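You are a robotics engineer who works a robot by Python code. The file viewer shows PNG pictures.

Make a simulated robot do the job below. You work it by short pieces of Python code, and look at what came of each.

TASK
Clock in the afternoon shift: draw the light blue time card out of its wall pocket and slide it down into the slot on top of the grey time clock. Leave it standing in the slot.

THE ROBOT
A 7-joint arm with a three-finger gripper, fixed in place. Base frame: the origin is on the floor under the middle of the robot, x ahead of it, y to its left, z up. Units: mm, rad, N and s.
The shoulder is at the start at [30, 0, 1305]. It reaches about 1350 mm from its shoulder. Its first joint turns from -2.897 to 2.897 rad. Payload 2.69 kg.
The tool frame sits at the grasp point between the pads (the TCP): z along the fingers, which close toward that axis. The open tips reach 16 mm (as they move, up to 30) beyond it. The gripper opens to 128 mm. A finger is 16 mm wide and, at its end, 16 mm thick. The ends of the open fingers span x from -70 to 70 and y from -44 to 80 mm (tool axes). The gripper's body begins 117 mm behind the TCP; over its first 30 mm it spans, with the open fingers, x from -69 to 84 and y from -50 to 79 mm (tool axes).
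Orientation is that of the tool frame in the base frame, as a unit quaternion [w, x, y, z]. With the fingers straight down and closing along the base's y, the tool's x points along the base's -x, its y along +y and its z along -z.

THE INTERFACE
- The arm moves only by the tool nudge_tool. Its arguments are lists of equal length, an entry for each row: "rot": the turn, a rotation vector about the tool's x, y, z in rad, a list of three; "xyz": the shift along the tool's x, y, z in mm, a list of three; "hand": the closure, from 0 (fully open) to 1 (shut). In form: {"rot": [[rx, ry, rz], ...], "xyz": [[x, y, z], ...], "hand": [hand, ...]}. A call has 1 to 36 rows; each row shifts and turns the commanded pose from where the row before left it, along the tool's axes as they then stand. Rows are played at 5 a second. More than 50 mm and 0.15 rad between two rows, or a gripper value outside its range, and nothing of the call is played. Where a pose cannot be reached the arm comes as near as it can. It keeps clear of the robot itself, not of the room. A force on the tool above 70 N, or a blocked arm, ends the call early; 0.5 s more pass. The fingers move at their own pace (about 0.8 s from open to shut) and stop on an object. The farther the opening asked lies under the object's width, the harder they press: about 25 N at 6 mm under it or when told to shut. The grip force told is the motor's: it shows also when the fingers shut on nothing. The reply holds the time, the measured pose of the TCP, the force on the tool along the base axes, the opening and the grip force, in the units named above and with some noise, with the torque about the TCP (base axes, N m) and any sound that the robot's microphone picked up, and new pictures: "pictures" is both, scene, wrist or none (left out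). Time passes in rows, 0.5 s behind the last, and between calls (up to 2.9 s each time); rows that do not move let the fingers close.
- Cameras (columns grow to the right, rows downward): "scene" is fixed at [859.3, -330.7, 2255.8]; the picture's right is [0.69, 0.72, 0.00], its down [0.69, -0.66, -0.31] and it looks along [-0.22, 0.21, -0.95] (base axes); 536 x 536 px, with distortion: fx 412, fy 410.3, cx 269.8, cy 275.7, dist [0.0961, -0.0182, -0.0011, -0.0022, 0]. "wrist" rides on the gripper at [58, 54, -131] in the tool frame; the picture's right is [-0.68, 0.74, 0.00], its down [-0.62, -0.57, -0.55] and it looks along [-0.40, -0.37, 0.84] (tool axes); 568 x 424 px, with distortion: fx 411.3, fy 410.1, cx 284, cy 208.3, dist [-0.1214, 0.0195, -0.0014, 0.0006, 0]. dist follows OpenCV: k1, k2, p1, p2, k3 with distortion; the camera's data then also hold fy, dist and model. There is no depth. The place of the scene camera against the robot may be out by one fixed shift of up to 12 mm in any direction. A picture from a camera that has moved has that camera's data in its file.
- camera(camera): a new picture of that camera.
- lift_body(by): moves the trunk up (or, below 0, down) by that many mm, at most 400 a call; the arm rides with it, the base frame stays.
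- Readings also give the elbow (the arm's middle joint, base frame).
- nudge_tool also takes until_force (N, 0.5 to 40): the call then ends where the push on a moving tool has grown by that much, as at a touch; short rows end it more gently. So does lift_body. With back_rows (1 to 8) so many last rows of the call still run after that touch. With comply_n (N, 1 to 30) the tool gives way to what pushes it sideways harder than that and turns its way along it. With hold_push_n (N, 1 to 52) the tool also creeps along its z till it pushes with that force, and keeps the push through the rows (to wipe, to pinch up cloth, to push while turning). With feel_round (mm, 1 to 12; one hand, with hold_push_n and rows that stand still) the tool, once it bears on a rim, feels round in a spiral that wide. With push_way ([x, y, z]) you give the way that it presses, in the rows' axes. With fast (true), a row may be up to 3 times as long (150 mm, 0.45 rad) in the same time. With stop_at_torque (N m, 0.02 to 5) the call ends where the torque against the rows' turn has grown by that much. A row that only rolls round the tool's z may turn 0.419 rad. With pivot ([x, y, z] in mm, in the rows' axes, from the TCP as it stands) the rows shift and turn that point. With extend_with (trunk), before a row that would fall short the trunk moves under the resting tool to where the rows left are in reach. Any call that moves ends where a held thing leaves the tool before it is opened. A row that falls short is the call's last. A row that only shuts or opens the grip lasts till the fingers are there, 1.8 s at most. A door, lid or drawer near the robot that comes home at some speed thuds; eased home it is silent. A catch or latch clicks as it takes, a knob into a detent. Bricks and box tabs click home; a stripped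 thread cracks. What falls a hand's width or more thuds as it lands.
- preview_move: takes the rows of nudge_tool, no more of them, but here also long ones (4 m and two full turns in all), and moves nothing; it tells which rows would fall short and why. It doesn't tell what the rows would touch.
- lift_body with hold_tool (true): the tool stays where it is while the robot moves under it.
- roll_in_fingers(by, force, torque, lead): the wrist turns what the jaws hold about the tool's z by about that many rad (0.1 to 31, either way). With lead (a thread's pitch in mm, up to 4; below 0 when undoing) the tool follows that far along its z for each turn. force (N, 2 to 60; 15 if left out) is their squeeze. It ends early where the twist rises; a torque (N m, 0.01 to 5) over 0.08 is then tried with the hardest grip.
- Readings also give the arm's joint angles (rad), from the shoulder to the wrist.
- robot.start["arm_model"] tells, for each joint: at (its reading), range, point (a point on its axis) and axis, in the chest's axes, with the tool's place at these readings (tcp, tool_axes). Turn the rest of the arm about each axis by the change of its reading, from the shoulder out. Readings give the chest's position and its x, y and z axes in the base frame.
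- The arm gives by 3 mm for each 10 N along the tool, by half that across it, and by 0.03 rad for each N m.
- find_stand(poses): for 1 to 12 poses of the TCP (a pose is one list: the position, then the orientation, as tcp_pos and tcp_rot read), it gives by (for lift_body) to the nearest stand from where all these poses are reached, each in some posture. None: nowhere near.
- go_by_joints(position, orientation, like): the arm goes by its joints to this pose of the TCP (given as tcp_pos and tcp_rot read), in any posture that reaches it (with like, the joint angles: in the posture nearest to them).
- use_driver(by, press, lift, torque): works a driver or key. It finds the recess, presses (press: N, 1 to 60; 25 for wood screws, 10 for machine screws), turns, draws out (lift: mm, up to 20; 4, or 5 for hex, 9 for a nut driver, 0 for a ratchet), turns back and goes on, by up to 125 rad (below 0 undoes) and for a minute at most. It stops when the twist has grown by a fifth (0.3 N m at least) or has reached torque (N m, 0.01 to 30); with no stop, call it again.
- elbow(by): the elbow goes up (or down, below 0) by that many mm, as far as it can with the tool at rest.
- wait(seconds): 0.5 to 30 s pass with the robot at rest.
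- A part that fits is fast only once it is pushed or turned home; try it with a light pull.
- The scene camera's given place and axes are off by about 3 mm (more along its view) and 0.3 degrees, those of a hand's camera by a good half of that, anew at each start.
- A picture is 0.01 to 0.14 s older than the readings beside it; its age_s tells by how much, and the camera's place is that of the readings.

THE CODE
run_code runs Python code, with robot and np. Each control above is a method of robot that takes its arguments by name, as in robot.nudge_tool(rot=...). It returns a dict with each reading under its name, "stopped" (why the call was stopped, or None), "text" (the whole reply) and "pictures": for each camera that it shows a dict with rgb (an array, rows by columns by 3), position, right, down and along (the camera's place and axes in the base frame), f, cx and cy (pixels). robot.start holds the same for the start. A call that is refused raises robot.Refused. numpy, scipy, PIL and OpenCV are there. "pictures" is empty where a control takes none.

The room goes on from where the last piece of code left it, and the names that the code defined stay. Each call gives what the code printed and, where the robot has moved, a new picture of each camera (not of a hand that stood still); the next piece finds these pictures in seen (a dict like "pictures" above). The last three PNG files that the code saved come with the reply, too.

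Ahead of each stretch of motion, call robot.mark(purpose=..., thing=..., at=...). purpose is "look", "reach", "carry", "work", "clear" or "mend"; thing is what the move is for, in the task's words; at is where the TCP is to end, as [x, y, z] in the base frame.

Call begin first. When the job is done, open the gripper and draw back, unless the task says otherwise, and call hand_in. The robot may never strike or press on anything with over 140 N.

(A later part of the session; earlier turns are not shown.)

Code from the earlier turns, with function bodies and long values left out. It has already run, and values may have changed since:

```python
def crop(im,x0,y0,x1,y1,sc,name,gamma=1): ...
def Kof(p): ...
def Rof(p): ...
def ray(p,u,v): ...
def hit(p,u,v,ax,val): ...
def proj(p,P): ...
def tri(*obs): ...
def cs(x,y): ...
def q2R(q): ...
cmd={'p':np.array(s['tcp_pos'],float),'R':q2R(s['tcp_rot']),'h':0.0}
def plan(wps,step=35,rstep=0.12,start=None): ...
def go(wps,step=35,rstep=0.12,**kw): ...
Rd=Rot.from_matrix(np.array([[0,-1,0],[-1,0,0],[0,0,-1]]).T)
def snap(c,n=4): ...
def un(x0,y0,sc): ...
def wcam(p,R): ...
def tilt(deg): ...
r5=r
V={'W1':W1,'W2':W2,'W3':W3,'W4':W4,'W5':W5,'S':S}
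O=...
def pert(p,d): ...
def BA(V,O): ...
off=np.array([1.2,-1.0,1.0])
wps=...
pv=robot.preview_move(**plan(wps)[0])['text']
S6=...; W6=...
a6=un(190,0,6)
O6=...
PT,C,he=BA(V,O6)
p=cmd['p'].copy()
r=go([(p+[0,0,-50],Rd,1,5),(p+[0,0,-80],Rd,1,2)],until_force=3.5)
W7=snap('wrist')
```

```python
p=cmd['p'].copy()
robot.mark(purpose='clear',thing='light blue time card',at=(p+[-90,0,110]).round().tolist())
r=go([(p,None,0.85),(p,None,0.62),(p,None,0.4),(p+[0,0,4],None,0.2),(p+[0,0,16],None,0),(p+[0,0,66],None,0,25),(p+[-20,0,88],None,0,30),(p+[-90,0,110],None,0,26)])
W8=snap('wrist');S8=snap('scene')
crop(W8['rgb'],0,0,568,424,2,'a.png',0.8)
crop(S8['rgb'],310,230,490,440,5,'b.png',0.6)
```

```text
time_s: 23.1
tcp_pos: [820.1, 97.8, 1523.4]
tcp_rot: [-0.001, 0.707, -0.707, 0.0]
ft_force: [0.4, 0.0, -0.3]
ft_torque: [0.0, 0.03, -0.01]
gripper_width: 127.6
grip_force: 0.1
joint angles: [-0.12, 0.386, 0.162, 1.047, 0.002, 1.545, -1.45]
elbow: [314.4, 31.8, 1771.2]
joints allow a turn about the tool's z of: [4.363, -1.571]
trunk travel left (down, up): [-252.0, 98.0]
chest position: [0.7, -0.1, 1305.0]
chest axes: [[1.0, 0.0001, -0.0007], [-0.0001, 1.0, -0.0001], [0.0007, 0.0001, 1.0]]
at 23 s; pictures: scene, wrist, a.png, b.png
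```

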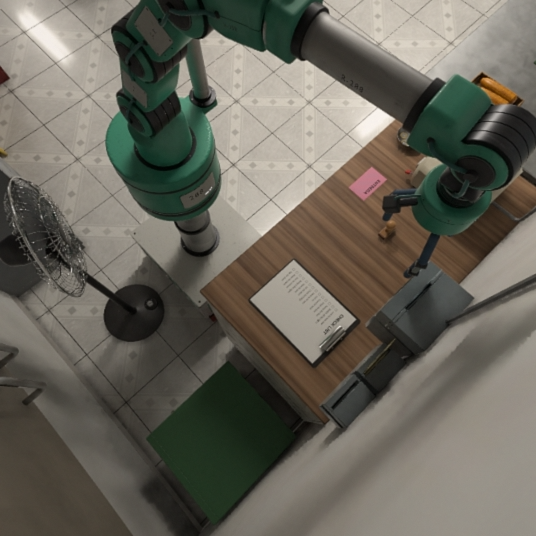

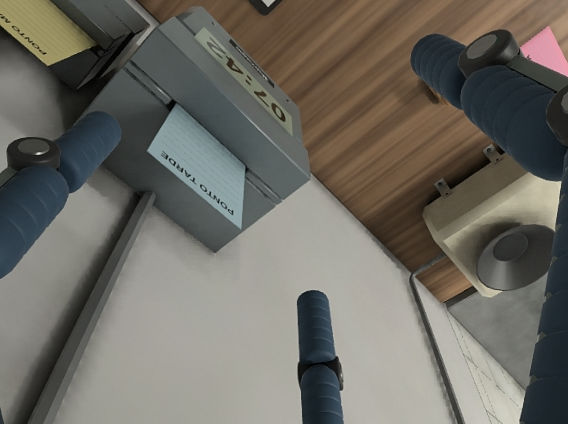

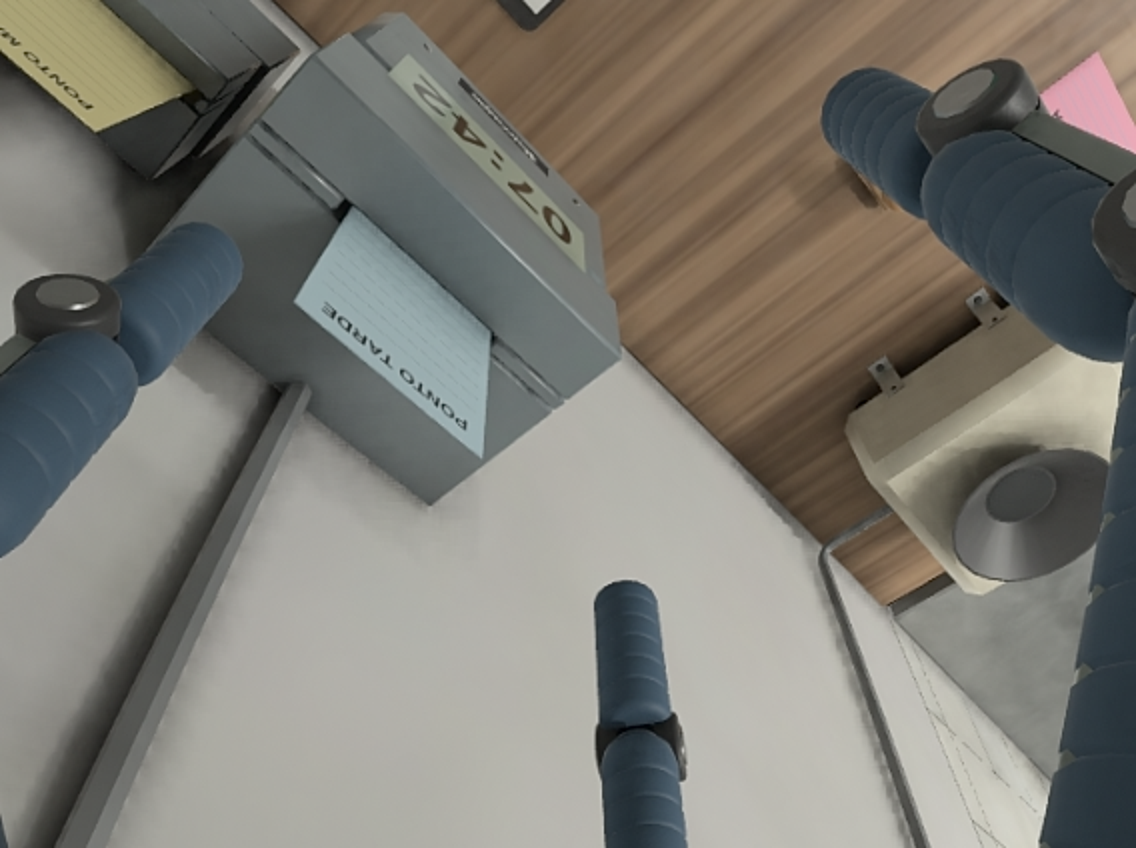

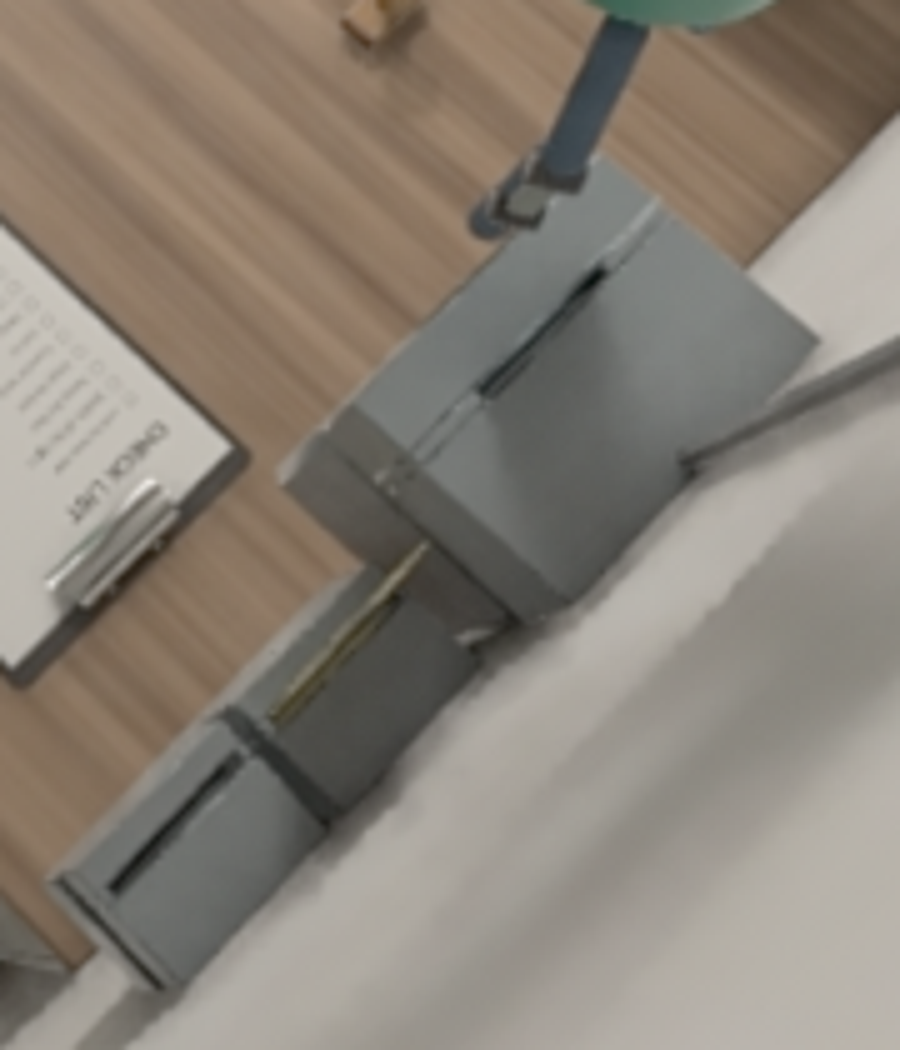

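Request:
hand_in()

```text
Handed in.
```

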